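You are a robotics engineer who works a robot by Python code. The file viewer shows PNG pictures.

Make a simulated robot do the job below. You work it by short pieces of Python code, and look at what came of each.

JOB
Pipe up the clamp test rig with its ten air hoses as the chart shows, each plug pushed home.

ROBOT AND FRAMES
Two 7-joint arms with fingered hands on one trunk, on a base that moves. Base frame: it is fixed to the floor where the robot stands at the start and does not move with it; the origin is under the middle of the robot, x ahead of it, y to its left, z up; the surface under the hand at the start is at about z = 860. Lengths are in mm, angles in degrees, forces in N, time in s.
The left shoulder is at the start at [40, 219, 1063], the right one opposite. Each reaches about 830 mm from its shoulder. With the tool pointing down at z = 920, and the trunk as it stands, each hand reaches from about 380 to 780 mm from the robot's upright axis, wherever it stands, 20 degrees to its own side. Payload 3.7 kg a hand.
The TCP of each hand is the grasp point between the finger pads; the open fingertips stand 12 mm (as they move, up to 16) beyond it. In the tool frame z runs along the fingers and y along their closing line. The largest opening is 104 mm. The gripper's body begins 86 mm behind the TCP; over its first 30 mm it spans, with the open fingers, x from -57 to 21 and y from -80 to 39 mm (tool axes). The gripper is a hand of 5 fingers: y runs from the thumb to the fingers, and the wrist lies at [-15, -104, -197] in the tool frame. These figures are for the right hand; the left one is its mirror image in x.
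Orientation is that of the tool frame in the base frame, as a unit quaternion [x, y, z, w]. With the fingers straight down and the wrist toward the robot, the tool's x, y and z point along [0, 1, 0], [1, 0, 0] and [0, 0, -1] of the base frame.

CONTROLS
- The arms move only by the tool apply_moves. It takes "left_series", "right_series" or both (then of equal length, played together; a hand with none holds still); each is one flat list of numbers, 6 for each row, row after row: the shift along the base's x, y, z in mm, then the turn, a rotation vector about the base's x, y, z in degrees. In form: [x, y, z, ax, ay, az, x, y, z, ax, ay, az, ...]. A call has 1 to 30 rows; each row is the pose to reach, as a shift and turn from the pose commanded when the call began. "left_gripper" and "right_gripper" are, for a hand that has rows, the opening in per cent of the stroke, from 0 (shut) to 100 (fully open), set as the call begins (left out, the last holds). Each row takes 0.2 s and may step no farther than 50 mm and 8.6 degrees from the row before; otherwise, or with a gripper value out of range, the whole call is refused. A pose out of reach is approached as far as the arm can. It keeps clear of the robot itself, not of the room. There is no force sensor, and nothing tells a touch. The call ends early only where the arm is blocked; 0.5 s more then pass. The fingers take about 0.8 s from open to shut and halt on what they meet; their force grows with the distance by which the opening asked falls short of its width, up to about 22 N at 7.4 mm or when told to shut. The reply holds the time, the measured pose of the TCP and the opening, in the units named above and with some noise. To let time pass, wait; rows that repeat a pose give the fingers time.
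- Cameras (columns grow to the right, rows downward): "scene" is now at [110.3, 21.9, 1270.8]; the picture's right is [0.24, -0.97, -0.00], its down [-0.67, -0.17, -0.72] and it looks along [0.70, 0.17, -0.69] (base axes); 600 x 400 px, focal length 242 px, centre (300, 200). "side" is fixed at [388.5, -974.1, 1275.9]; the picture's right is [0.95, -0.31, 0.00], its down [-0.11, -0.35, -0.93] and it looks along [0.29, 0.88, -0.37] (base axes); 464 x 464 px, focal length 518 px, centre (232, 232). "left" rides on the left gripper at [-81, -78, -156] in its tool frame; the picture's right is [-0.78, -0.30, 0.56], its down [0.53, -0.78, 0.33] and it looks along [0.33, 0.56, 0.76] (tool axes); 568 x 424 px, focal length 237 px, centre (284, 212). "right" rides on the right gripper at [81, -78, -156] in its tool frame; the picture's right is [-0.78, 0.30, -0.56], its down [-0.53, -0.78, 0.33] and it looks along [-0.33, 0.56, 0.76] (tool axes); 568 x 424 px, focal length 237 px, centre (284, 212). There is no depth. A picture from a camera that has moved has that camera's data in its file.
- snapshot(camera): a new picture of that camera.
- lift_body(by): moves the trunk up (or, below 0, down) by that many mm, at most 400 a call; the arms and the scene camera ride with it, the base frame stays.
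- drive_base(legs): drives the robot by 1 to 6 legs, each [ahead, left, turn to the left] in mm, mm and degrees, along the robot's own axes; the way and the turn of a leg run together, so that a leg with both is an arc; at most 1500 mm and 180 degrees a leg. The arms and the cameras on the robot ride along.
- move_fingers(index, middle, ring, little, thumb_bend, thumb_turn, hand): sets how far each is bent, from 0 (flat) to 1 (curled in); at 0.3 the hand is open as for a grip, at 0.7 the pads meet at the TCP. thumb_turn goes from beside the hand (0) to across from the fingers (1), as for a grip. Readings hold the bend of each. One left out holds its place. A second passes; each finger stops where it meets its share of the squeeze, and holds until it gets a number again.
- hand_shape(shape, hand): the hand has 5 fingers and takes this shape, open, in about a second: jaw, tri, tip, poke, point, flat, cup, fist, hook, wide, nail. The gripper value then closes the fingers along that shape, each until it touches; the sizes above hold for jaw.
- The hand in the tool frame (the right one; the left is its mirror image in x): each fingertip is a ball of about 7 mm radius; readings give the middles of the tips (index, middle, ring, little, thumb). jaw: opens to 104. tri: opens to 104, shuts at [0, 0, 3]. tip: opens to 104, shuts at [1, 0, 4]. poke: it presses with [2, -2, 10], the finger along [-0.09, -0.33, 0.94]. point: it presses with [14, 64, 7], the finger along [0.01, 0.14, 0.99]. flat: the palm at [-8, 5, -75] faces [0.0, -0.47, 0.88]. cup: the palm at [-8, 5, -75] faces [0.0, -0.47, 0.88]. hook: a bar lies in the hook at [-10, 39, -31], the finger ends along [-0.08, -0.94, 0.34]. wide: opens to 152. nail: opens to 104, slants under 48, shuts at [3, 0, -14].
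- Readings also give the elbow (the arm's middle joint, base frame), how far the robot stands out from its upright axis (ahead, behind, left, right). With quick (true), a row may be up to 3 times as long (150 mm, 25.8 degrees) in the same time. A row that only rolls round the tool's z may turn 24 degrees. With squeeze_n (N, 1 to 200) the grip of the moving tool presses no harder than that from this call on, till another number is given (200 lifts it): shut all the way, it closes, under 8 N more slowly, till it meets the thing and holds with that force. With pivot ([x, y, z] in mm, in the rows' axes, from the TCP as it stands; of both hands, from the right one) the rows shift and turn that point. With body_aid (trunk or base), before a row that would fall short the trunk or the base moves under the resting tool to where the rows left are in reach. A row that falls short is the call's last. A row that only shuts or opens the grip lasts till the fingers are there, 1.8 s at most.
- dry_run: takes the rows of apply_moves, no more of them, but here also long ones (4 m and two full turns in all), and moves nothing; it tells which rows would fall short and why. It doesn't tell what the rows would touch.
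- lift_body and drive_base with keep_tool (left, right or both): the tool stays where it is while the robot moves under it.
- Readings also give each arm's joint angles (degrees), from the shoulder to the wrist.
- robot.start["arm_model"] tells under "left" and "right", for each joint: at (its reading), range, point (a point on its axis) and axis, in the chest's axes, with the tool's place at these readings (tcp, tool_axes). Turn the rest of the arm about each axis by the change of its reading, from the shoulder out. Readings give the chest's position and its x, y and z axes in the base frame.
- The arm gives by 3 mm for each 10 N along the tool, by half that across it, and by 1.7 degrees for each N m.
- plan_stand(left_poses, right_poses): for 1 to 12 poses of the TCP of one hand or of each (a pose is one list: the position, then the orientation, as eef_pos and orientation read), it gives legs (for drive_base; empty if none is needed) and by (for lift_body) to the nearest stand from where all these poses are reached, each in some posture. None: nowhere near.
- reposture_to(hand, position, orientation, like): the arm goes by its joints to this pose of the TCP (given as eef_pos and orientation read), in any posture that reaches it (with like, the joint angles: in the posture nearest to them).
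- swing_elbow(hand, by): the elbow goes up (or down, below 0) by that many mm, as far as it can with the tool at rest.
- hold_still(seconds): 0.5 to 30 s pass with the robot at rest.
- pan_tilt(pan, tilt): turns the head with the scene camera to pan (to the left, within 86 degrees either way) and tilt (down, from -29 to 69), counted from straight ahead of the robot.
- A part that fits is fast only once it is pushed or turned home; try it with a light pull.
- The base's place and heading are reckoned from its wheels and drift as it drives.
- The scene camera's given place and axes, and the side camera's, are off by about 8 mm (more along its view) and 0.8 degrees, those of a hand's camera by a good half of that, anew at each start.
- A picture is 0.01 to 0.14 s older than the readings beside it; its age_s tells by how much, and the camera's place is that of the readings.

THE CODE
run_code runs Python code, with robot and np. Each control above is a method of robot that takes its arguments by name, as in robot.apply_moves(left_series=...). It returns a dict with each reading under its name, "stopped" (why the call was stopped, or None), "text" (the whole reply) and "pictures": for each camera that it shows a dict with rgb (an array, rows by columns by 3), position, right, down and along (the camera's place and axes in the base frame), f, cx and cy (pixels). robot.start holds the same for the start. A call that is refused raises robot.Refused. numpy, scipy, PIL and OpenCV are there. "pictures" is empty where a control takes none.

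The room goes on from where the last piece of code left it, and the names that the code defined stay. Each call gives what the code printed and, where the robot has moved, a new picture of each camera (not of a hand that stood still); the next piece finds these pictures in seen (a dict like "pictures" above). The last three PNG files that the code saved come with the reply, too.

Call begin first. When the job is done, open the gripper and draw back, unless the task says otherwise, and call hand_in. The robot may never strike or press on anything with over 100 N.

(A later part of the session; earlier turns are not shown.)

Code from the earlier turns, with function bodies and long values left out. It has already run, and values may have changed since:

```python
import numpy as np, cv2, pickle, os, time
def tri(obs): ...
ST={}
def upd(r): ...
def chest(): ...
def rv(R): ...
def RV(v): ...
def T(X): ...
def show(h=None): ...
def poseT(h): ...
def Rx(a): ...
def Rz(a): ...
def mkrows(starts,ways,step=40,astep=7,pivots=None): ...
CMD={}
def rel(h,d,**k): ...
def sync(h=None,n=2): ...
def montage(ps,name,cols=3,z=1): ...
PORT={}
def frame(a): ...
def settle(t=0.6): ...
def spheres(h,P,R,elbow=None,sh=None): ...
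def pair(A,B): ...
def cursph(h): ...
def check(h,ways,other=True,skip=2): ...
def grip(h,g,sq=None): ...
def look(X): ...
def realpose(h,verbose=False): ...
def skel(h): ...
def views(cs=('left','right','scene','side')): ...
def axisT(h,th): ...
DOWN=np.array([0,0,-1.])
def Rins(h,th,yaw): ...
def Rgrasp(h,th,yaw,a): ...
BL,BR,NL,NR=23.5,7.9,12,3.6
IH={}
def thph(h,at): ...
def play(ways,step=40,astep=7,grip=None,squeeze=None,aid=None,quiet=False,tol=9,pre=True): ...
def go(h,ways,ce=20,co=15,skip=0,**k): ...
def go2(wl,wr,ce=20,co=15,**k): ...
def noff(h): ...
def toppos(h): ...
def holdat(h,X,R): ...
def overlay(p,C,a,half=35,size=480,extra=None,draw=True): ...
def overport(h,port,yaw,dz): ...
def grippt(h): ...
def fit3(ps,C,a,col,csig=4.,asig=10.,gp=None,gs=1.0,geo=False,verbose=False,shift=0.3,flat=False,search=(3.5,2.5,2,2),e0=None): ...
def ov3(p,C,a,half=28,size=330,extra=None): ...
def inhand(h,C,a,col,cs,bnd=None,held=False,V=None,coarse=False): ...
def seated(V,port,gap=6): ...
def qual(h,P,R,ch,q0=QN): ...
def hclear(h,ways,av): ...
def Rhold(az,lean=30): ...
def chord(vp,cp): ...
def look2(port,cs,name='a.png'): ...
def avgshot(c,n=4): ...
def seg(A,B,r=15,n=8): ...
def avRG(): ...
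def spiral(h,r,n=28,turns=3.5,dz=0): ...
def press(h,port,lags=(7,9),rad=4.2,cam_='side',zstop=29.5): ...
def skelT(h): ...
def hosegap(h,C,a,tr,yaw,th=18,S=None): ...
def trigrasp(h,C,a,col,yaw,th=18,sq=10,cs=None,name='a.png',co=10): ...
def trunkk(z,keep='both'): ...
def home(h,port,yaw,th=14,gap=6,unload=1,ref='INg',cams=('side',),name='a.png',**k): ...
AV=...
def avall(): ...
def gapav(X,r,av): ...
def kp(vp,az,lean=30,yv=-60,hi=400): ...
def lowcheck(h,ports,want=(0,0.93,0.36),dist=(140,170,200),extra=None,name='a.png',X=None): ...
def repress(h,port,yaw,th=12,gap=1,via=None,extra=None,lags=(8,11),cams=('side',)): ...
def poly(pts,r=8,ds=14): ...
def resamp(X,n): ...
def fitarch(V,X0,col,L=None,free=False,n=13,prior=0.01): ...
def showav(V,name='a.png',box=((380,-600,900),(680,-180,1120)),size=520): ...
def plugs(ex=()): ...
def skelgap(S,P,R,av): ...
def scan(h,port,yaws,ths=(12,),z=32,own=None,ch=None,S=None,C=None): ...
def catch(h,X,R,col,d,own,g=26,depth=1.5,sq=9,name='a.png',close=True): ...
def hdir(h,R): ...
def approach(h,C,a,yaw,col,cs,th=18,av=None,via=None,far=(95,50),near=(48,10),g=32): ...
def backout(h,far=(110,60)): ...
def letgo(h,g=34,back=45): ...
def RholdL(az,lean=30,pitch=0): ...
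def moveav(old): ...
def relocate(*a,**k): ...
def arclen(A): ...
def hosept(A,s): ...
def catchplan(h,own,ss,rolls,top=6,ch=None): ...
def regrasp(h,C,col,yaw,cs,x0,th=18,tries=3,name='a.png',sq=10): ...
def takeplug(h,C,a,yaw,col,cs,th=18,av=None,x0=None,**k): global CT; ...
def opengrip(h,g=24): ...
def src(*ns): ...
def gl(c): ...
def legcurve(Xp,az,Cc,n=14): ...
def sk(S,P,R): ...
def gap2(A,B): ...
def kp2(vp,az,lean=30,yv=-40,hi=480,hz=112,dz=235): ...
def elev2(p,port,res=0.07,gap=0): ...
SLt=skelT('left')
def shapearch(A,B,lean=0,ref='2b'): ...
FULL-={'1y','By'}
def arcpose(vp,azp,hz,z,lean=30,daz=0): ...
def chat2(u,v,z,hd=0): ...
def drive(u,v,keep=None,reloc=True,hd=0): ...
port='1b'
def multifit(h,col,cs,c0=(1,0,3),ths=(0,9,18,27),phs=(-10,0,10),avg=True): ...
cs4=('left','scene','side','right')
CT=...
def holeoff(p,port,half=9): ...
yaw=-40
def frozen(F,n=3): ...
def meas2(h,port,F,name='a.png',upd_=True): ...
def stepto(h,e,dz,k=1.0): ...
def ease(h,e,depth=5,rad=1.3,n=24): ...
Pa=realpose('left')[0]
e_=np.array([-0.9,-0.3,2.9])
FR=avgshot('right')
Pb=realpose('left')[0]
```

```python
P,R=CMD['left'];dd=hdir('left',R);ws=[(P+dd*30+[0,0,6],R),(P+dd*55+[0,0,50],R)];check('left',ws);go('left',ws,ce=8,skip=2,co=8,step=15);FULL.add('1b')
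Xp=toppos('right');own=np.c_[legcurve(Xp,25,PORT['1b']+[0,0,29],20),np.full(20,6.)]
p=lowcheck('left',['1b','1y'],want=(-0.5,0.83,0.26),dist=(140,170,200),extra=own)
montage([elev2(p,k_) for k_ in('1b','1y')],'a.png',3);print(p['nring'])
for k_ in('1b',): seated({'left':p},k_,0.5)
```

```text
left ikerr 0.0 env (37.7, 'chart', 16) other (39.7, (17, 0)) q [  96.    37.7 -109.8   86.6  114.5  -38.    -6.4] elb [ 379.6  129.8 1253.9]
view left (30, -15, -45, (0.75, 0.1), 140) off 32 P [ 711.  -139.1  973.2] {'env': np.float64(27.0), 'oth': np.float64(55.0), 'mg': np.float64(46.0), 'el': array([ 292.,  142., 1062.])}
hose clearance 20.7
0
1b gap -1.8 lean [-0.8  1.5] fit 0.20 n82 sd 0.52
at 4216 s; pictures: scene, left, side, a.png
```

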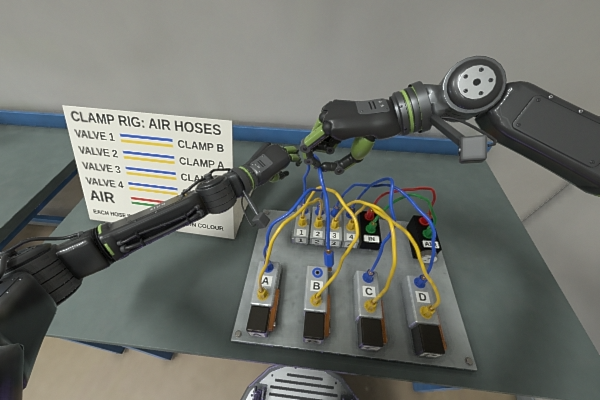

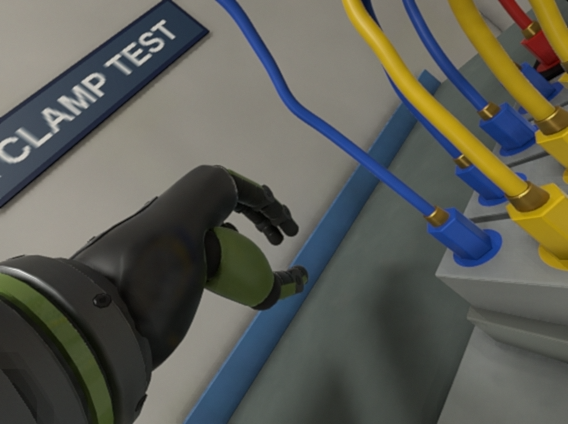

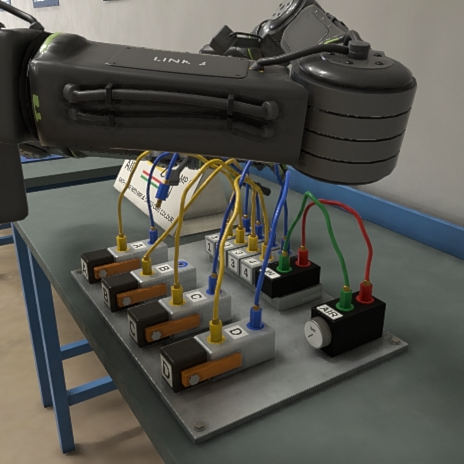

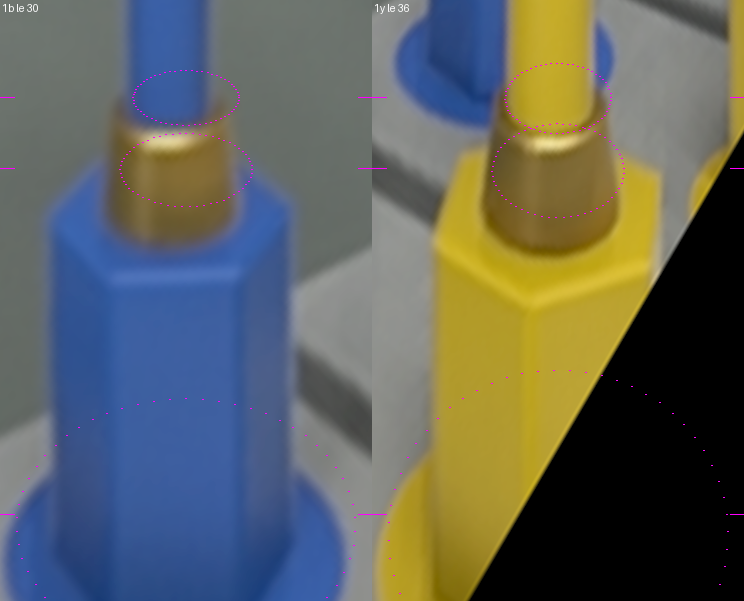

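```python
P,R=CMD['left'];ws=[(P+[-15,10,110],R),([560,-20,1260],Rins('left',18,-10))];print(hclear('left',ws,np.vstack([avall(),own])));check('left',ws);go('left',ws,ce=10);settle(1)
Xp=toppos('right');print('pinch rel',Xp-PORT['1b'],'chord',np.linalg.norm(Xp-PORT['1b']-[0,0,29]))
V=views(cs4);C_,e1=tri([(V['right'],85,312),(V['scene'],328,257),(V['side'],165,196)]);print(C_,e1)
Cf,af=fit3(list(V.values()),C_,np.array([-0.45,-0.2,-0.87]),'b');print(Cf,np.round(af,2).tolist(),LAST['cost'],LAST['ne'],LAST['miss'],Cf-Xp,Cf-PORT['Bb'],np.degrees(np.arccos(-af[2])))
montage([ov3(p,Cf,af,35,260) for p in V.values()],'a.png',4)
```

```text
26.3
left ikerr 0.0 env (41.5, 'chart', 14) other (71.0, (17, 0)) q [111.4  63.  -77.7 101.6 104.6 -77.7  32.4] elb [ 254.3  209.8 1299.4]
pinch rel [-87.5 -42.6 242.7] chord 234.81220995009764
[ 445.1 -276.9 1031.9] [np.float64(0.9798574260863181), np.float64(0.6774460244386359), np.float64(0.4306674823261893)]
[ 444.6 -277.4 1033.7] [-0.52, -0.21, -0.83] 0.7386892568538362 160 254 [ -88.4  -38.6 -125.8] [-25.4 -15.5 128.8] 34.114013287859514
at 4222 s; pictures: scene, left, side, a.png
```

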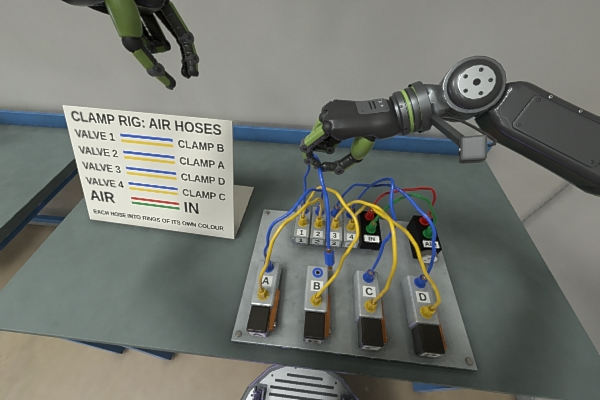

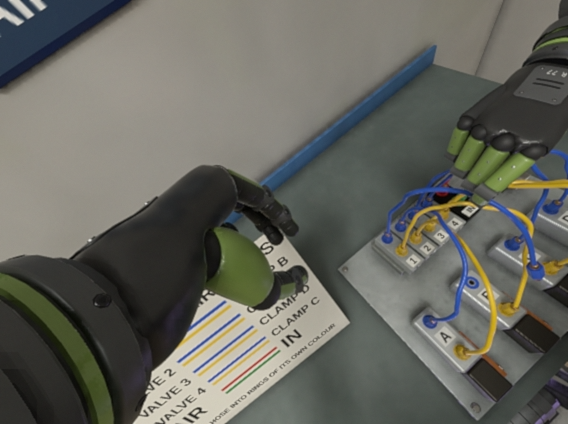

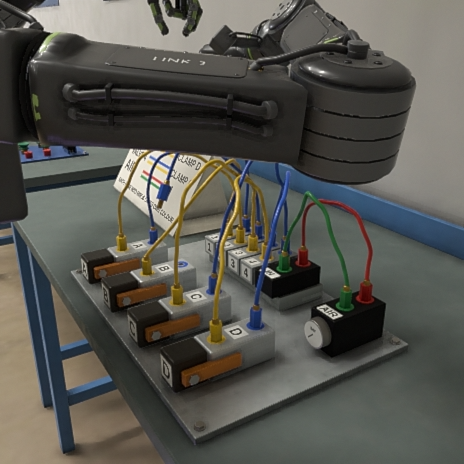

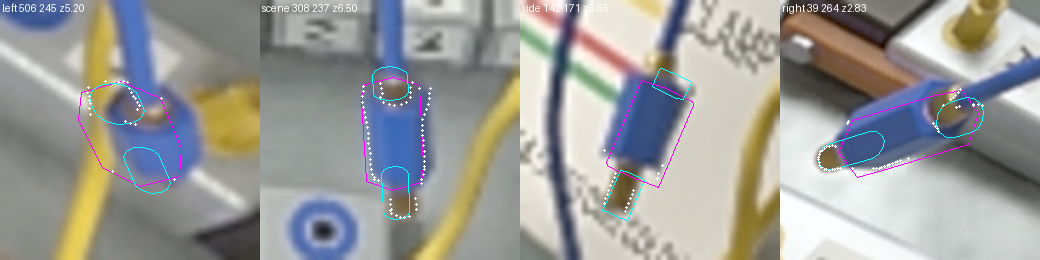

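```python
ps=[V[k_] for k_ in('scene','side','right')];best=[]
for tl_ in(18,26,34):
    for dz_ in(0,5):
        a_=Rz(22)@np.array([-np.sin(np.radians(tl_)),0,-np.cos(np.radians(tl_))]);C1,a1=fit3(ps,C_+[-3,-1,dz_],a_,'b');best.append((LAST['cost']-LAST['ne']/250,C1,a1,LAST['ne']))
best.sort(key=lambda b:b[0]);_,Cf,af,n_=best[0];print(Cf,np.round(af,2).tolist(),n_,'tilt',np.degrees(np.arccos(-af[2])),Cf-Xp)
relF=Rz(-14)@(Cf-Xp);aF=Rz(-14)@af;SRh=skelT('right');SLo=SLt;AVa=avall()
out=[]
for haz,Xh in((14,Xp),(0,PORT['1b']+[-97,-65,235]),(-15,PORT['1b']+[-100,-90,226]),(-15,PORT['1b']+[-115,-85,220]),(-30,PORT['1b']+[-105,-115,210])):
  for lean in(15,30):
    Pr,Rr=holdat('right',Xh,Rhold(haz,lean));Sr=sk(SRh,Pr,Rr);gR=gap2(Sr,AVa);Cc=Xh+Rz(haz)@relF;aa=Rz(haz)@aF
    for yw in(0,10,20,30):
      for th in(14,22):
        Rl=Rgrasp('left',th,yw,aa);Pl=Cc-Rl@CT;dd=hdir('left',Rl);g=[]
        for off in((0,0),(26,2),(30,60)):
            S_=sk(SLo,Pl+dd*off[0]+[0,0,off[1]],Rl);g.append((gap2(S_,Sr),gap2(S_,AVa)))
        g=np.array(g);pr=pair(spheres('left',Pl,Rl),spheres('right',Pr,Rr))[0]
        m=max(qual('left',Pl,Rl,chat2(u_,v_,1230,h_))[0] for u_,v_,h_ in((-30,-400,15),(-30,-480,30)))
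        out.append((round(min(g[:,0].min()-8,pr-5,g[:,1].min()+3,gR,m)),haz,np.round(Xh).tolist(),lean,yw,th,'hands',round(g[:,0].min()),round(pr),'arch',np.round(g[:,1]).tolist(),'Rarch',round(gR),'mg',round(m),np.round(Cc).tolist()))
out.sort(key=lambda o:-o[0]);print(*out[:14],sep='\n')
```

```text
[ 442.8 -278.6 1038.1] [-0.43, -0.2, -0.88] 304 tilt 27.927096639666335 [ -90.2  -39.8 -121.4]
(0, -15, [506.0, -281.0, 1137.0], 15, 30, 22, 'hands', 9, 9, 'arch', [7.0, -3.0, 23.0], 'Rarch', 48, 'mg', 22, [407.0, -272.0, 1015.0])
(-1, -15, [506.0, -281.0, 1137.0], 30, 30, 22, 'hands', 7, 7, 'arch', [7.0, -3.0, 23.0], 'Rarch', 42, 'mg', 22, [407.0, -272.0, 1015.0])
(-3, -15, [521.0, -286.0, 1143.0], 15, 30, 22, 'hands', 9, 9, 'arch', [5.0, -6.0, 22.0], 'Rarch', 49, 'mg', 22, [422.0, -277.0, 1021.0])
(-3, -15, [521.0, -286.0, 1143.0], 30, 30, 22, 'hands', 7, 7, 'arch', [5.0, -6.0, 22.0], 'Rarch', 44, 'mg', 22, [422.0, -277.0, 1021.0])
(-5, 0, [524.0, -261.0, 1152.0], 15, 30, 14, 'hands', 14, 14, 'arch', [2.0, -8.0, 23.0], 'Rarch', 66, 'mg', 21, [426.0, -278.0, 1030.0])
(-5, 0, [524.0, -261.0, 1152.0], 30, 30, 14, 'hands', 13, 13, 'arch', [2.0, -8.0, 23.0], 'Rarch', 57, 'mg', 21, [426.0, -278.0, 1030.0])
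(-5, -15, [506.0, -281.0, 1137.0], 15, 20, 14, 'hands', 9, 10, 'arch', [6.0, -8.0, 19.0], 'Rarch', 48, 'mg', 22, [407.0, -272.0, 1015.0])
(-5, -15, [506.0, -281.0, 1137.0], 30, 20, 14, 'hands', 6, 6, 'arch', [6.0, -8.0, 19.0], 'Rarch', 42, 'mg', 22, [407.0, -272.0, 1015.0])
(-6, -15, [521.0, -286.0, 1143.0], 15, 20, 14, 'hands', 9, 10, 'arch', [5.0, -9.0, 19.0], 'Rarch', 49, 'mg', 22, [422.0, -277.0, 1021.0])
(-6, -15, [521.0, -286.0, 1143.0], 30, 20, 14, 'hands', 6, 6, 'arch', [5.0, -9.0, 19.0], 'Rarch', 44, 'mg', 22, [422.0, -277.0, 1021.0])
(-6, -30, [516.0, -311.0, 1127.0], 15, 20, 22, 'hands', 4, 4, 'arch', [4.0, -9.0, 12.0], 'Rarch', 21, 'mg', 25, [423.0, -277.0, 1005.0])
(-6, -30, [516.0, -311.0, 1127.0], 30, 20, 22, 'hands', 2, 2, 'arch', [4.0, -9.0, 12.0], 'Rarch', 16, 'mg', 25, [423.0, -277.0, 1005.0])
(-7, 0, [524.0, -261.0, 1152.0], 15, 30, 22, 'hands', 23, 23, 'arch', [-2.0, -10.0, 22.0], 'Rarch', 66, 'mg', 25, [426.0, -278.0, 1030.0])
(-7, 0, [524.0, -261.0, 1152.0], 30, 30, 22, 'hands', 21, 21, 'arch', [-2.0, -10.0, 22.0], 'Rarch', 57, 'mg', 25, [426.0, -278.0, 1030.0])
at 4222 s; pictures: none, as the robot has not moved
```

```python
out=[];CH=[chat2(u_,v_,1230,h_) for u_,v_,h_ in ((-30,-400,15),(-70,-480,30),(-120,-450,20))]
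for azp,hz in((24,100),(24,130),(24,160),(32,130),(32,160)):
  Xh=PORT['1b']+Rz(azp)@[-hz,0,0]+[0,0,29+np.sqrt(237**2-hz**2)]
  for haz in(0,14,28):
    Cc=Xh+Rz(haz)@relF;aa=Rz(haz)@aF;ag=aa*0.8+DOWN*0.2;ag/=np.linalg.norm(ag)
    for yw in(10,20,30,40):
      for th in(14,22):
        Rl=Rgrasp('left',th,yw,ag);Pl=Cc-Rl@CT;dd=hdir('left',Rl);SS=[sk(SLo,Pl+dd*off[0]+[0,0,off[1]],Rl) for off in((0,0),(26,2),(30,60))]
        ga=[gap2(S_,AVa) for S_ in SS]
        if min(ga)<0: continue
        ms=[qual('left',Pl,Rl,ch)[0] for ch in CH]
        for lean in(30,55):
            Pr,Rr=holdat('right',Xh,Rhold(haz,lean));Sr=sk(SRh,Pr,Rr);gR=gap2(Sr,AVa);gh=min(gap2(S_,Sr) for S_ in SS);pr=pair(spheres('left',Pl,Rl),spheres('right',Pr,Rr))
            out.append((round(min(gh-5,pr[0]-3,min(ga)+3,gR,max(ms))),azp,hz,haz,lean,'yaw',yw,th,'hands',round(gh),pr,'arch',np.round(ga).tolist(),'Rarch',round(gR),'mg',np.round(ms).tolist(),np.round(Cc).tolist()))
out.sort(key=lambda o:-o[0]);print(*out[:16],sep='\n')
```

```text
(28, 24, 160, 14, 30, 'yaw', 30, 22, 'hands', 45, (37.1, (4, 1)), 'arch', [25.0, 26.0, 47.0], 'Rarch', 44, 'mg', [24.0, 31.0, 33.0], [384.0, -301.0, 999.0])
(27, 24, 160, 14, 30, 'yaw', 40, 22, 'hands', 44, (41.8, (4, 1)), 'arch', [28.0, 38.0, 58.0], 'Rarch', 44, 'mg', [16.0, 27.0, 27.0], [384.0, -301.0, 999.0])
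(26, 24, 160, 14, 30, 'yaw', 30, 14, 'hands', 33, (29.4, (4, 1)), 'arch', [23.0, 27.0, 48.0], 'Rarch', 44, 'mg', [19.0, 27.0, 28.0], [384.0, -301.0, 999.0])
(26, 32, 160, 0, 30, 'yaw', 30, 22, 'hands', 40, (40.1, (17, 13)), 'arch', [23.0, 23.0, 46.0], 'Rarch', 32, 'mg', [20.0, 28.0, 30.0], [388.0, -298.0, 999.0])
(24, 24, 160, 0, 30, 'yaw', 40, 22, 'hands', 30, (29.9, (17, 17)), 'arch', [28.0, 33.0, 48.0], 'Rarch', 48, 'mg', [12.0, 24.0, 23.0], [377.0, -278.0, 999.0])
(24, 32, 160, 0, 30, 'yaw', 40, 22, 'hands', 30, (29.9, (17, 17)), 'arch', [26.0, 35.0, 55.0], 'Rarch', 32, 'mg', [12.0, 23.0, 24.0], [388.0, -298.0, 999.0])
(22, 24, 160, 0, 30, 'yaw', 30, 22, 'hands', 40, (40.1, (17, 13)), 'arch', [21.0, 19.0, 40.0], 'Rarch', 48, 'mg', [20.0, 30.0, 30.0], [377.0, -278.0, 999.0])
(21, 24, 160, 14, 30, 'yaw', 20, 14, 'hands', 26, (26.7, (4, 1)), 'arch', [21.0, 18.0, 37.0], 'Rarch', 44, 'mg', [26.0, 29.0, 32.0], [384.0, -301.0, 999.0])
(21, 32, 160, 14, 30, 'yaw', 40, 22, 'hands', 44, (41.8, (4, 1)), 'arch', [18.0, 35.0, 63.0], 'Rarch', 32, 'mg', [16.0, 25.0, 27.0], [395.0, -321.0, 999.0])
(20, 24, 130, 14, 30, 'yaw', 40, 22, 'hands', 44, (41.8, (4, 1)), 'arch', [19.0, 17.0, 40.0], 'Rarch', 54, 'mg', [17.0, 26.0, 27.0], [412.0, -289.0, 1023.0])
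(20, 24, 160, 28, 30, 'yaw', 40, 22, 'hands', 41, (35.4, (4, 1)), 'arch', [17.0, 34.0, 60.0], 'Rarch', 41, 'mg', [20.0, 28.0, 30.0], [396.0, -322.0, 999.0])
(20, 32, 160, 0, 30, 'yaw', 20, 14, 'hands', 28, (27.7, (17, 17)), 'arch', [18.0, 17.0, 37.0], 'Rarch', 32, 'mg', [22.0, 26.0, 29.0], [388.0, -298.0, 999.0])
(19, 24, 160, 14, 30, 'yaw', 20, 22, 'hands', 35, (32.9, (4, 1)), 'arch', [22.0, 16.0, 35.0], 'Rarch', 44, 'mg', [32.0, 33.0, 36.0], [384.0, -301.0, 999.0])
(18, 24, 130, 14, 55, 'yaw', 40, 14, 'hands', 40, (31.1, (4, 1)), 'arch', [21.0, 16.0, 40.0], 'Rarch', 18, 'mg', [12.0, 21.0, 23.0], [412.0, -289.0, 1023.0])
(18, 24, 130, 14, 55, 'yaw', 40, 22, 'hands', 54, (38.8, (4, 1)), 'arch', [19.0, 17.0, 40.0], 'Rarch', 18, 'mg', [17.0, 26.0, 27.0], [412.0, -289.0, 1023.0])
(18, 24, 160, 28, 30, 'yaw', 40, 14, 'hands', 31, (28.2, (4, 1)), 'arch', [15.0, 32.0, 60.0], 'Rarch', 41, 'mg', [16.0, 23.0, 26.0], [396.0, -322.0, 999.0])
at 4222 s; pictures: none, as the robot has not moved
```

```python
hz=152;Xh=PORT['1b']+Rz(24)@[-hz,0,0]+[0,0,29+np.sqrt(236**2-hz**2)];wr=holdat('right',Xh,Rhold(14,30))
ag=af*0.8+DOWN*0.2;ag/=np.linalg.norm(ag);Rl=Rgrasp('left',22,30,ag);Cc=Xh+Rz(14)@relF;Rl2=Rins('left',14,14)
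poses=[('right',)+wr,('left',Cc-Rl@CT,Rl),('left',Cc-Rl@CT+hdir('left',Rl)*35+[0,0,110],Rl),('left',PORT['Bb']+[0,0,25]-Rl2@CT,Rl2),('left',PORT['Bb']+[0,0,125]-Rl2@CT,Rl2)]
out=[]
for hd in(15,25):
  for u in(-120,-80,-40):
    for v in(-520,-460,-400):
        ch=chat2(u,v,1230,hd);s_=[qual(h_,P_,R_,ch)[0] for h_,P_,R_ in poses];out.append((round(min(s_)),hd,u,v,np.round(s_).astype(int).tolist()))
out.sort(key=lambda o:-o[0]);print(*out[:6],sep='\n')
mid=PORT['1b']+Rz(25)@[-125,0,0]+[0,0,29+np.sqrt(236**2-125**2)]
ws=[holdat('right',mid,Rhold(14,30)),wr];print(hclear('right',ws,avall()));go('right',ws,step=8);settle(1)
t_=np.array(ST['right_fingertips']);print('gap',t_[0,1]-t_[4,1])
```

```text
(26, 25, -120, -520, [35, 35, 26, 30, 31])
(24, 25, -120, -460, [42, 28, 25, 24, 25])
(24, 25, -80, -520, [49, 34, 24, 38, 38])
(23, 15, -120, -460, [26, 32, 23, 39, 40])
(23, 15, -80, -520, [34, 33, 23, 52, 47])
(23, 25, -80, -460, [48, 32, 23, 31, 31])
36.8
gap 14.4
at 4225 s; pictures: scene, right, side
```

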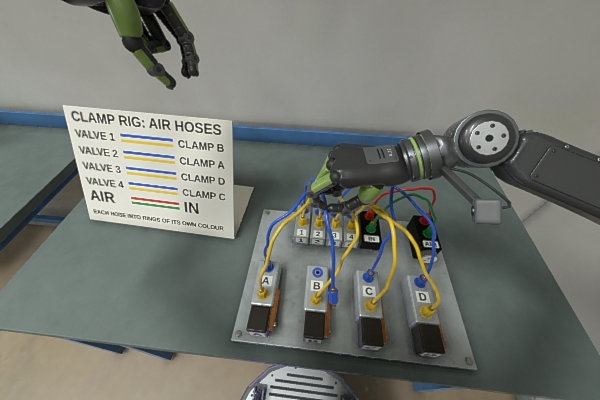

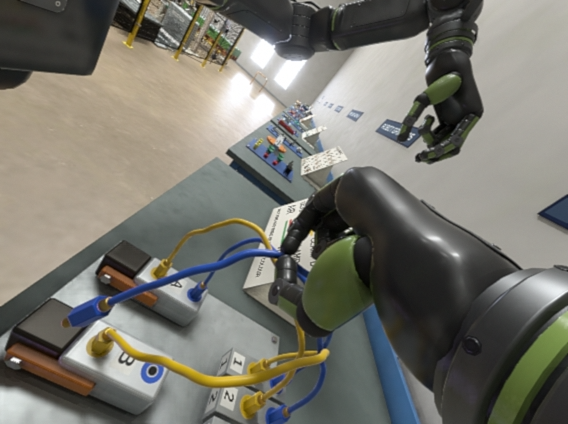

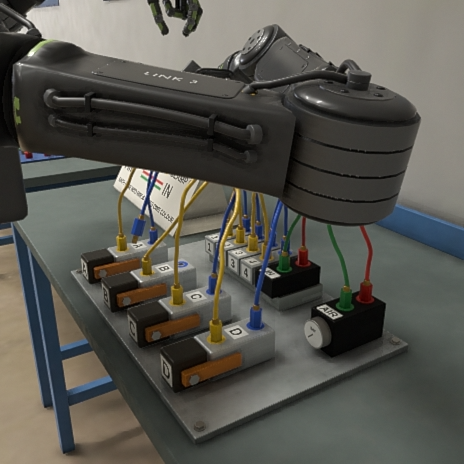

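```python
drive(-85,-485,keep='right',hd=18);show('right');show('left')
t_=np.array(ST['right_fingertips']);print('gap',t_[0,1]-t_[4,1])
Xp=toppos('right');print('pinch rel',Xp-PORT['1b'],'chord',np.linalg.norm(Xp-PORT['1b']-[0,0,29]))
look(PORT['By']+[0,0,60]);settle(1);V=views(cs4);Cc=Xp+Rz(14)@relF
montage([overlay(p,Cc,None,45,260,[Cc]) for p in V.values()],'b.png',4)
def slantfit(ps,C0,a0,col='b',span=6):
    best=[];e1,e2=frame(a0)[1:]
    for o_ in([0,0,0],[span,0,0],[-span,0,0],[0,span,0],[0,-span,0],[0,0,span],[0,0,-span]):
        C1,a1=fit3(ps,C0+o_,a0,col);C1,a1=fit3(ps,C1,a1,col);best.append((LAST['cost']-(LAST['ne']-LAST['miss'])/250,C1,a1,dict(LAST)))
    best.sort(key=lambda b:b[0]);_,C1,a1,L_=best[0];LAST.update(L_);print(C1,np.round(a1,2).tolist(),'tilt %.0f'%np.degrees(np.arccos(-a1[2])),'n',LAST['ne'],LAST['miss'],'%.2f'%LAST['cost']);return C1,a1
Cf,af=slantfit([V[k_] for k_ in('scene','right','left')],Cc,af);montage([ov3(p,Cf,af,35,260) for p in V.values()],'a.png',4)
```

```text
rig at [-7.09, 84.94, 0.0, 6.57] marks 3 rms 0.04 base [ -77.7 -487.2    0. ]
right T [ 481.3 -247.  1114. ] z [-0.13, 0.49, -0.86] y [-0.21, 0.84, 0.5] open 0.0 q [79.9, 29.4, -71.2, 67.5, 129.0, -53.5, -58.3] elb [ 380.9 -671.5 1191.7]
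left T [ 261.8  -81.9 1266.1] z [0.04, -0.3, -0.95] y [0.99, 0.13, 0.0] open 25.3 q [107.7, 62.6, -71.0, 101.7, 103.1, -81.1, 33.2] elb [ -92.8   44.1 1292.2]
gap 14.4
pinch rel [-141.6  -64.4  207. ] chord 236.3333637305091
[ 397.  -294.9  996.5] [-0.39, -0.2, -0.9] tilt 26 n 231 30 0.44
at 4238 s; pictures: scene, left, side, b.png, a.png
```

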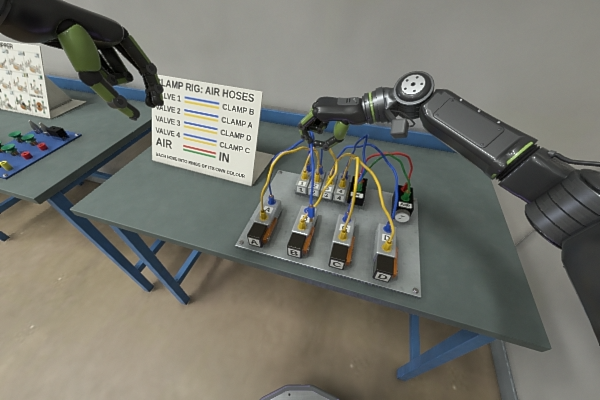

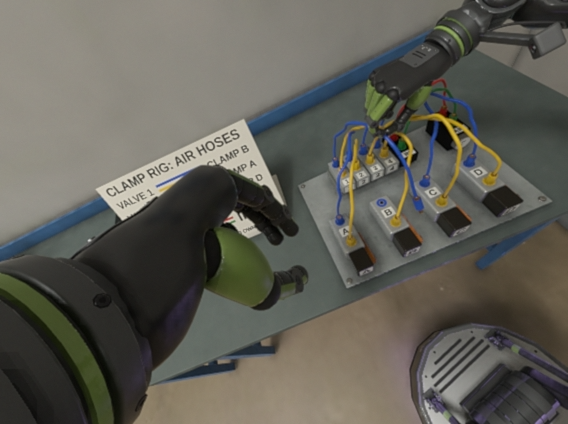

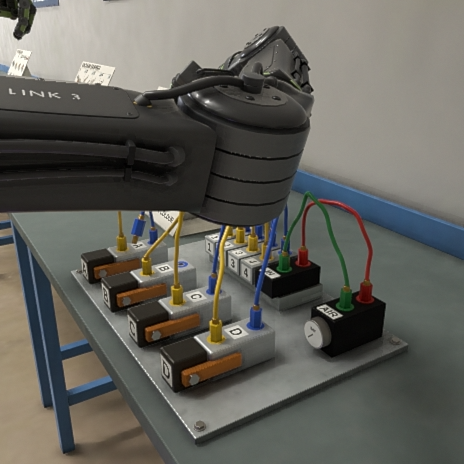

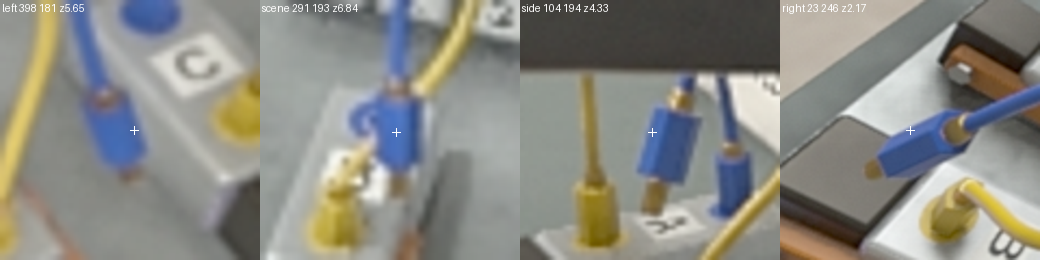

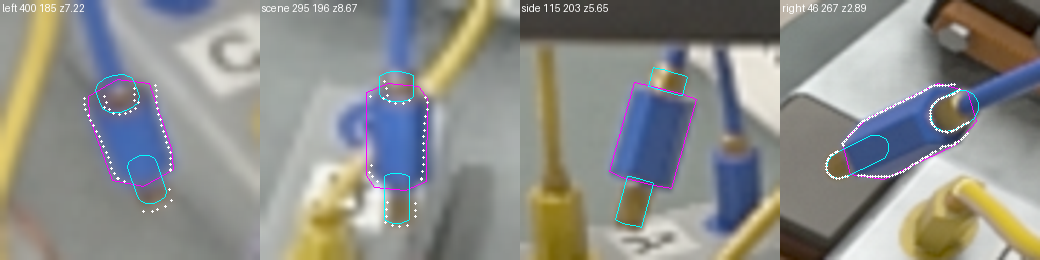

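```python
SRw=skel('right');AVa=np.vstack([avall(),plugs()])
for k_ in(1.0,0.8):
  ag=af*k_+DOWN*(1-k_);ag/=np.linalg.norm(ag)
  for yw in(22,30,38):
    for th in(18,24):
        Rl=Rgrasp('left',th,yw,ag);Pl=Cf-Rl@CT;dd=hdir('left',Rl);SS=[sk(SLt,Pl+dd*off[0]+[0,0,off[1]],Rl) for off in((0,0),(26,2),(32,15),(45,70))]
        print(k_,yw,th,'hands',[round(gap2(S_,SRw)) for S_ in SS],pair(spheres('left',Pl,Rl),cursph('right'))[0],'arch',[round(gap2(S_,AVa)) for S_ in SS],'mg',round(qual('left',Pl,Rl,chest())[0]),np.round(dd,2).tolist())
```

```text
1.0 22 18 hands [35, 50, 48, 38] 28.5 arch [11, 6, 6, 32] mg 35 [-0.51, 0.86, 0.0]
1.0 22 24 hands [44, 55, 59, 47] 35.7 arch [13, 6, 5, 32] mg 39 [-0.56, 0.83, 0.0]
1.0 30 18 hands [30, 44, 50, 45] 29.9 arch [14, 13, 14, 39] mg 30 [-0.61, 0.79, 0.0]
1.0 30 24 hands [37, 54, 59, 54] 34.9 arch [15, 13, 15, 40] mg 34 [-0.65, 0.76, 0.0]
1.0 38 18 hands [23, 37, 43, 52] 22.5 arch [17, 21, 24, 47] mg 25 [-0.7, 0.71, 0.0]
1.0 38 24 hands [30, 50, 56, 61] 30.5 arch [18, 22, 25, 49] mg 29 [-0.74, 0.68, 0.0]
0.8 22 18 hands [40, 53, 52, 39] 31.7 arch [14, 10, 10, 36] mg 36 [-0.48, 0.87, 0.0]
0.8 22 24 hands [48, 64, 62, 48] 37.4 arch [15, 9, 9, 35] mg 41 [-0.52, 0.85, 0.0]
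0.8 30 18 hands [43, 58, 58, 47] 34.3 arch [16, 18, 19, 42] mg 31 [-0.59, 0.81, 0.0]
0.8 30 24 hands [52, 68, 68, 56] 40.7 arch [17, 17, 19, 42] mg 36 [-0.63, 0.78, 0.0]
0.8 38 18 hands [37, 54, 59, 55] 37.1 arch [18, 26, 29, 49] mg 26 [-0.69, 0.72, 0.0]
0.8 38 24 hands [48, 65, 71, 64] 44.2 arch [19, 27, 30, 50] mg 30 [-0.72, 0.7, 0.0]
at 4238 s; pictures: none, as the robot has not moved
```

```python
port='Bb';yaw=32;cs=('left','right','side');CT0=CT.copy();CT=np.array([0.0,0.3,5.5])
try:
    Rg=Rgrasp('left',18,yaw,af);Pg=Cf-Rg@CT;dd=hdir('left',Rg)
    ws=[(Pg+dd*90+[-20,0,170],Rg),(Pg+dd*50+[0,0,70],Rg),(Pg+dd*34+[0,0,12],Rg)];print(hclear('left',ws,avall()));check('left',ws)
    go('left',ws,ce=8,co=8,grip=32,step=20);settle(1.5);sync(n=1)
finally: CT=CT0
V=views(cs);C,a=slantfit(list(V.values()),Cf,af,span=4);montage([ov3(p,C,a,35,260) for p in V.values()],'a.png',4);print([V[k_]['nring'] for k_ in cs],V['left']['real'][0]-poseT('left')[0])
```

```text
15.7
left ikerr 0.0 env (105.0, 'clamps', 2) other (40.2, (4, 0)) q [ 91.2  25.8 -93.1  93.1  82.4 -72.3  84.6] elb [ 100.   -33.9 1239.6]
[ 397.6 -296.2  996.4] [-0.39, -0.19, -0.9] tilt 25 n 278 32 0.39
[7, 3, 4] [-0.5  1.  -0. ]
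at 4245 s; pictures: scene, left, side, a.png
```

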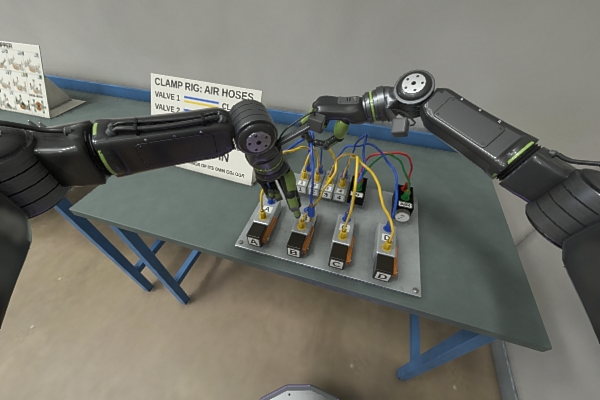

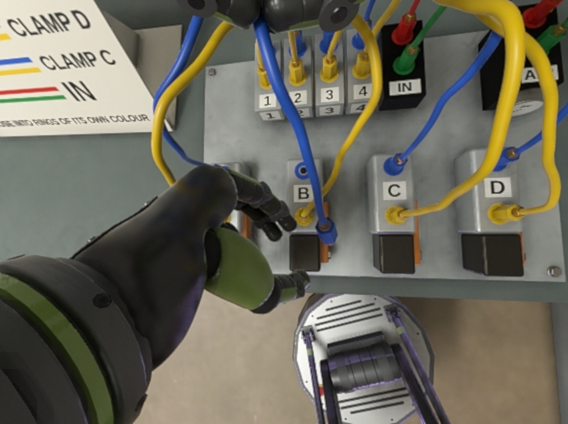

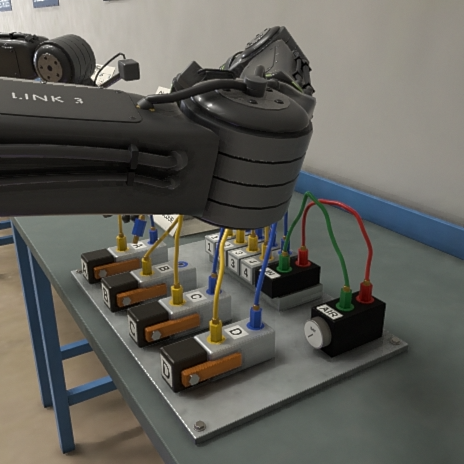

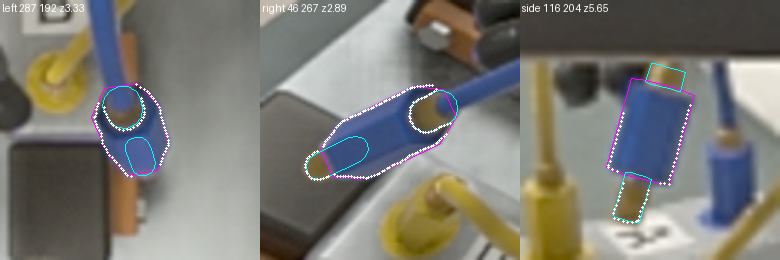

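```python
CT0=CT.copy();CT=np.array([-0.2,0.3,5.5])
try: C,a=trigrasp('left',C,a,'b',yaw,th=18,cs=cs,name='b.png')
finally: CT=CT0
print(ST['left_fingertips'],IH['left'])
```

```text
left c [-1.1  2.2  6.3] th 17.5 ph -0.7 open 32.5 tips y [ 24.2  23.5 -23.2] rings [7, 2, 3] fit 0.40 n280 sd [0.3 0.4]
left c [-1.3 -1.7  5.8] th 14.8 ph -4.0 open 7.5 tips y [  9.9   5.5 -13.4] rings [7, 2, 3] fit 0.33 n188 sd [0.3 0.4]
[[-9.2, 9.9, 4.3], [8.8, 5.5, 2.7], [24.7, -6.4, -62.7], [35.8, -6.3, -68.7], [0.2, -13.4, 3.0]] (array([-1.3, -1.7,  5.8]), array([ 0.3, -0.1,  1. ]))
at 4250 s; pictures: scene, left, side, b.png
```

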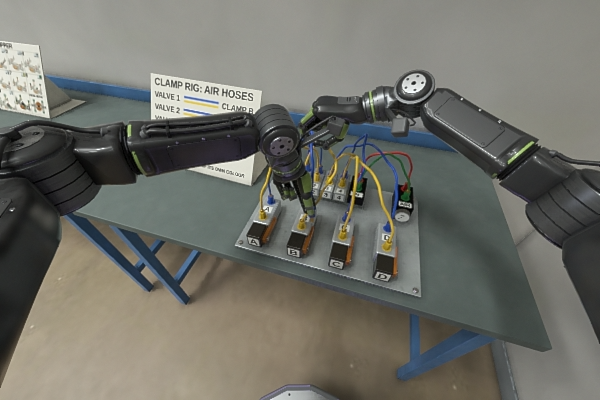

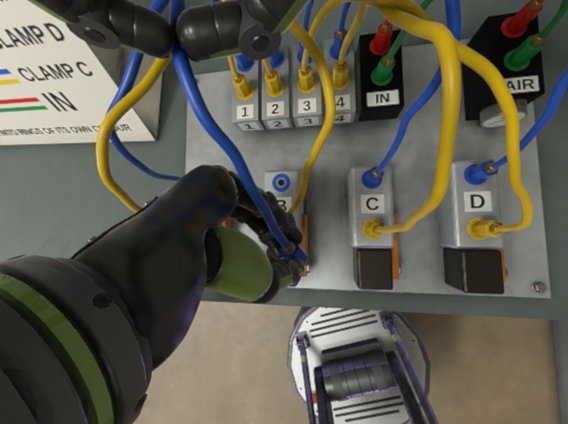

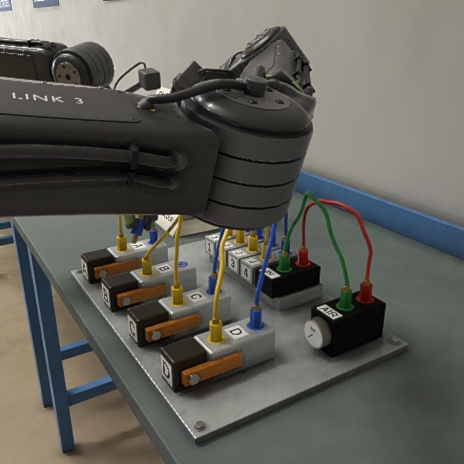

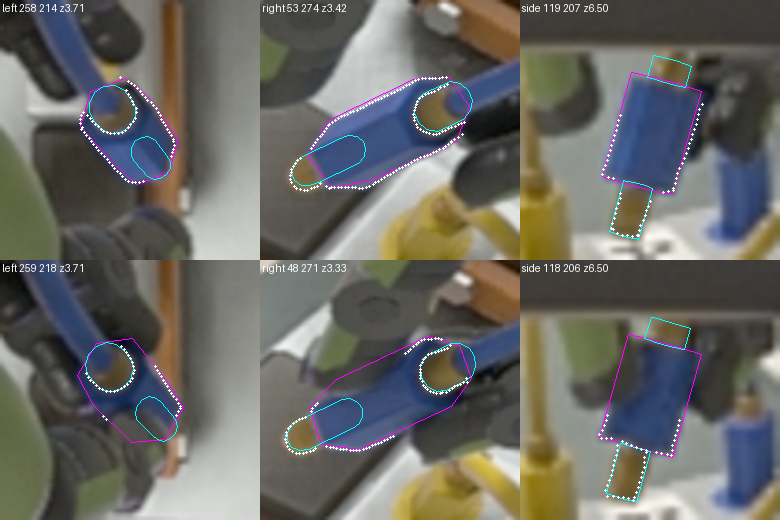

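```python
grip('left',32);settle(1.5);ct=np.array([0.3,0.5,5.8])
for it in range(4):
    C,a,V=inhand('left',C,a,'b',cs);e=IH['left'][0]-ct
    assert LAST['ne']>200
    if abs(e[0])<0.6 and abs(e[2])<1.5 and abs(e[1])<2.5: break
    if it<3: rel('left',CMD['left'][1]@e*0.7,step=4);settle(1)
grip('left',0,10);settle(0.8);C,a,V=inhand('left',C,a,'b',cs,held=True);montage([ov3(p,C,a,30,260) for p in V.values()],'a.png',3);print(ST['left_fingertips'])
```

```text
left c [-0.8  1.3  6.2] th 17.5 ph -0.9 open 32.7 tips y [ 24.1  23.6 -25.5] rings [7, 2, 3] fit 0.40 n277 sd [0.3 0.3]
left c [-0.4  0.2  5.5] th 17.0 ph -1.0 open 32.7 tips y [ 24.1  23.6 -25.5] rings [8, 2, 3] fit 0.34 n283 sd [0.3 0.3]
left c [-0.4  0.1  5.6] th 17.1 ph -1.1 open 32.7 tips y [ 24.1  23.6 -25.5] rings [8, 2, 3] fit 0.33 n280 sd [0.3 0.3]
left c [0.  2.1 7.4] th 17.0 ph -0.9 open 32.7 tips y [ 24.1  23.6 -25.5] rings [8, 2, 3] fit 0.33 n280 sd [0.3 0.3]
left c [-0.3 -0.8  6.4] th 7.9 ph -5.7 open 3.4 tips y [  6.7   8.  -13.1] rings [8, 2, 3] fit 0.43 n186 sd [0.4 0.4]
[[-8.8, 6.7, 5.3], [9.5, 8.0, 4.2], [24.5, -6.8, -62.4], [36.0, -7.4, -69.8], [0.1, -13.1, 2.8]]
at 4259 s; pictures: scene, left, side, a.png
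```

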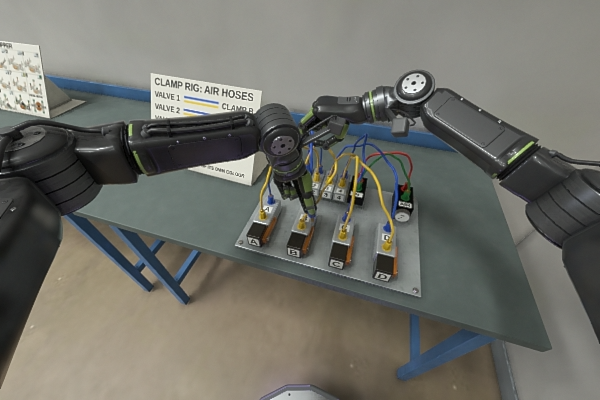

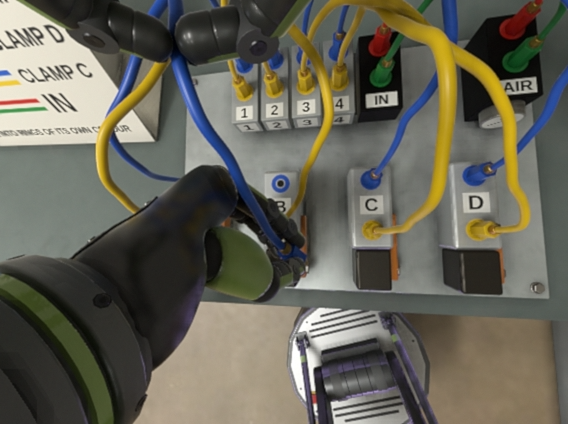

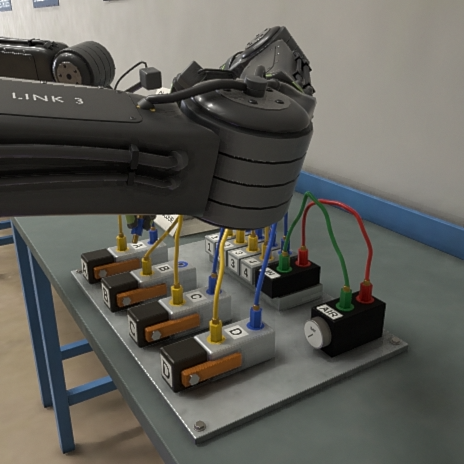

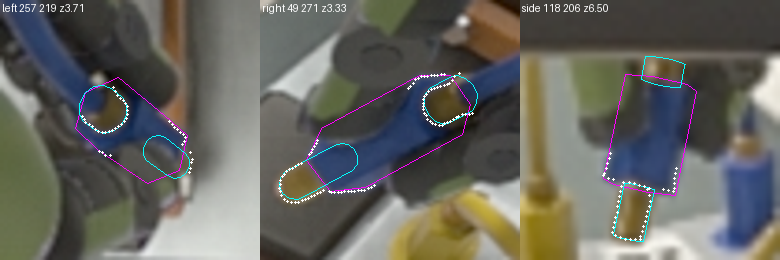

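```python
SLc=skelT('left');AVa=np.vstack([avall(),plugs()])
for yw in(4,10,16,22):
    P_,R_=overport('left',port,yw,0);o=[]
    for off in([0,0,-7],[0,0,15],[0,-2,45],[-10,-6,80],[-20,-10,112]):
        S_=sk(SLc,P_+off,R_);g={k_:gap2(S_,A_) for k_,A_ in list(AV.items())+[('pl',plugs())]};k_=min(g,key=g.get);o.append((k_,round(g[k_])))
    print(yw,o,'mg',round(qual('left',P_+[-20,-10,112],R_,chest())[0]))
yaw=12;P_,R_=overport('left',port,yaw,0);wl=[(CMD['left'][0]+[10,5,35],RV(rv(R_@CMD['left'][1].T)*0.6)@CMD['left'][1]),(P_+[-22,-12,112],R_)]
wr_=[holdat('right',[500,-280,1138],Rhold(8,30)),holdat('right',[532,-298,1136],Rhold(0,30))]
rows=mkrows(CMD,{'left':wl,'right':wr_},12,4)
for (Pl,Rl),(Pr,Rr) in zip(rows['left'],rows['right']):
    Sl=sk(SLc,Pl,Rl);Sr=sk(skelT('right'),Pr,Rr);Xq=Pr+Rr@noff('right');col_=Pl+Rl@(IH['left'][0]-IH['left'][1]*17)
    print(np.round(Pl),'hands',round(gap2(Sl,Sr)),'L',round(gap2(Sl,AVa)),'R',round(gap2(Sr,AVa)),'chords',round(np.linalg.norm(Xq-col_)),round(np.linalg.norm(Xq-PORT['1b']-[0,0,29])))
```

```text
4 [('1y', 15), ('2y', 10), ('2y', -1), ('2y', -3), ('2y', 13)] mg 46
10 [('1y', 13), ('2y', 13), ('2y', 3), ('2y', -1), ('2y', 13)] mg 44
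16 [('1y', 10), ('1y', 12), ('2y', 7), ('2y', 3), ('2y', 14)] mg 39
22 [('1y', 7), ('1y', 10), ('2y', 9), ('2y', 5), ('2y', 15)] mg 35
[ 401. -294. 1008.] hands 39 L 24 R 44 chords 141 237
[ 403. -293. 1013.] hands 41 L 27 R 44 chords 137 238
[ 404. -293. 1019.] hands 43 L 30 R 45 chords 134 239
[ 406. -292. 1025.] hands 41 L 32 R 44 chords 132 241
[ 408. -291. 1031.] hands 40 L 35 R 43 chords 129 242
[ 409. -290. 1037.] hands 41 L 38 R 42 chords 127 244
[ 419. -285. 1039.] hands 41 L 34 R 39 chords 123 241
[ 430. -280. 1042.] hands 41 L 29 R 36 chords 120 239
[ 440. -275. 1044.] hands 43 L 22 R 34 chords 118 237
[ 450. -270. 1047.] hands 45 L 16 R 29 chords 117 235
at 4259 s; pictures: none, as the robot has not moved
```

```python
yaw=16;P_,R_=overport('left',port,yaw,0);wl=[(CMD['left'][0]+[10,5,35],RV(rv(R_@CMD['left'][1].T)*0.6)@CMD['left'][1]),(P_+[-20,-16,112],R_)]
wr_=[holdat('right',[502,-278,1130],Rhold(8,30)),holdat('right',[534,-298,1136],Rhold(0,25))]
go2(wl,wr_,ce=8,co=8,step=8,astep=3);settle(0.8)
t_=np.array(ST['right_fingertips']);print('gap',t_[0,1]-t_[4,1],ST['left_fingertips'])
C,a,V=inhand('left',poseT('left')[0]+poseT('left')[1]@IH['left'][0],DOWN,'b',('left','right'),held=True)
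letgo('right',30,45);P,R=CMD['right']
ws=[(P+[-15,-30,30],R)];print(hclear('right',ws,avall()));go('right',ws,step=20);settle(0.5)
r=upd(robot.swing_elbow(hand='right',by=120.0));sync(n=1);print(T(ST['right_elbow']))
C,a,V=inhand('left',C,a,'b',cs,held=True);montage([ov3(p,C,a,30,260) for p in V.values()],'a.png',4)
```

```text
gap 14.4 [[-8.8, 6.1, 3.5], [9.0, 7.6, 3.9], [25.6, -4.7, -66.0], [36.7, -5.0, -71.3], [-0.2, -12.9, 2.2]]
left c [0.5 0.4 6.6] th 7.2 ph -4.0 open 4.5 tips y [  6.1   7.6 -12.9] rings [5, 2] fit 0.30 n94 sd [0.5 0.5]
62.8
[ 349.1 -747.9 1348.8]
left c [-1.3  0.4  7.4] th 7.2 ph -4.8 open 4.4 tips y [  5.7   6.8 -12.4] rings [5, 4, 4] fit 0.52 n126 sd [0.6 0.6]
at 4273 s; pictures: scene, right, left, side, a.png
```

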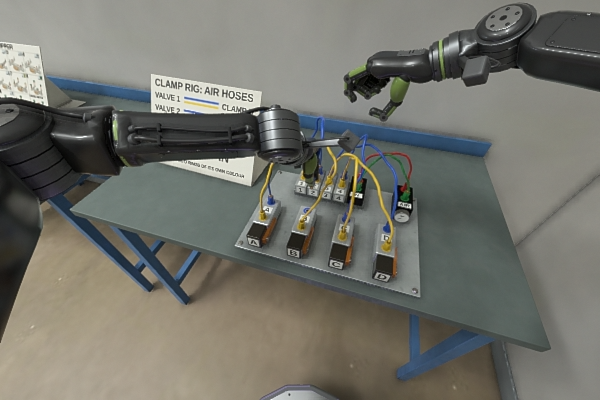

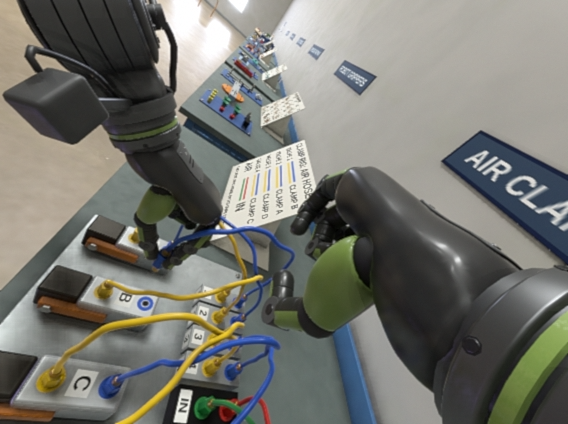

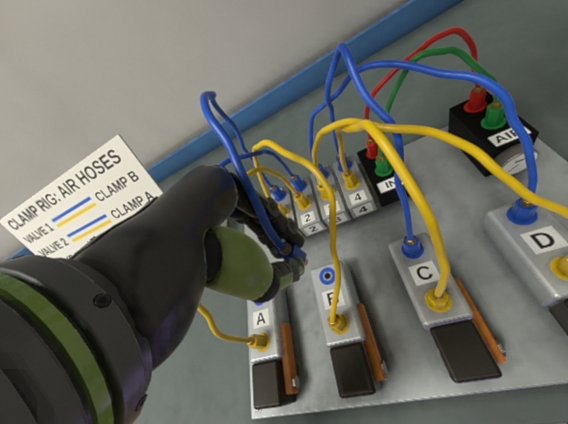

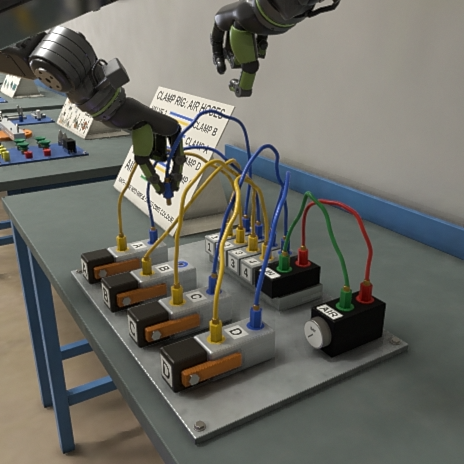

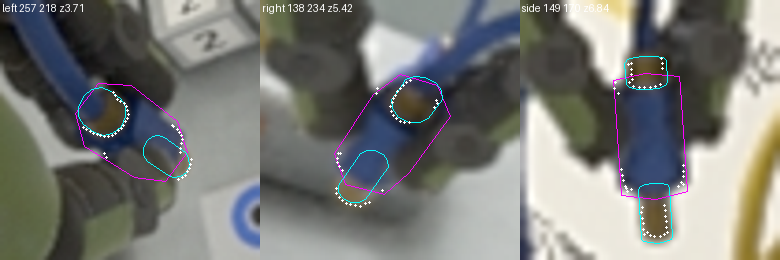

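```python
IH['left']=(np.array([-0.6,0.2,6.9]),Rx(4.6)@axisT('left',7.2));IH0=(IH['left'][0].copy(),IH['left'][1].copy())
for c_ in cs:
    p=avgshot(c_);o_,lv,im=holeoff(p,port);print(c_,p['nring'],o_,np.round(lv))
    if c_=='right': FR=p
    if c_=='side': FS=p
P_,R_=overport('left',port,yaw,0);ws=[(P_+[-8,-14,80],R_),(P_+[0,-8,45],R_),(P_+[0,-1,16],R_)]
go('left',ws,ce=5,skip=2,step=8,astep=3);settle(0.8)
def meas3(h,port,Fs,name='a.png'):
    V=views((h,))
    for F in Fs: V[F['cam']]=frozen(F)
    P,R=V[h]['real'];C0,a0=P+R@IH0[0],R@IH0[1]
    C,a=fit3(list(V.values()),C0,a0,port[-1],gp=P+R@grippt(h),gs=2.0,csig=2,asig=3.,search=(3,2,2))
    e0=C0+a0*(BL/2+NL)-PORT[port];e=C+a*(BL/2+NL)-PORT[port]
    print('prior',e0,'fit',e,'axis',np.round(np.degrees(a[:2]),1),'c',R.T@(C-P),'th %.0f ph %.0f'%thph(h,R.T@a),'n',LAST['ne'],'%.2f'%LAST['cost'],V[h]['nring'])
    if name: montage([ov3(p,C,a,26,300,[PORT[port]]) for p in V.values()]+[overlay(p,C,None,26,300,[PORT[port]]) for p in V.values()],name,len(V))
    return e0,e,V,(R.T@(C-P),R.T@a)
e0,e,V,ih=meas3('left',port,(FR,FS));print(ST['left_fingertips'])
```

```text
left 5 [-0.  -0.1 -0. ] [ 26. 163.]
right 4 [-0.  -0.1 -0. ] [ 37. 200.]
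side 4 [-0.5  0.7  0. ] [ 73. 155.]
prior [-0.   2.2 20. ] fit [-2.3  1.1 18.4] axis [-1.1  0.6] c [-1.3 -2.   8.5] th 8 ph -6 n 83 0.23 5
[[-9.2, 5.7, 4.8], [9.4, 6.8, 3.1], [25.6, -4.7, -66.0], [36.7, -5.0, -71.3], [0.2, -12.4, 2.3]]
at 4278 s; pictures: scene, left, side, a.png
```

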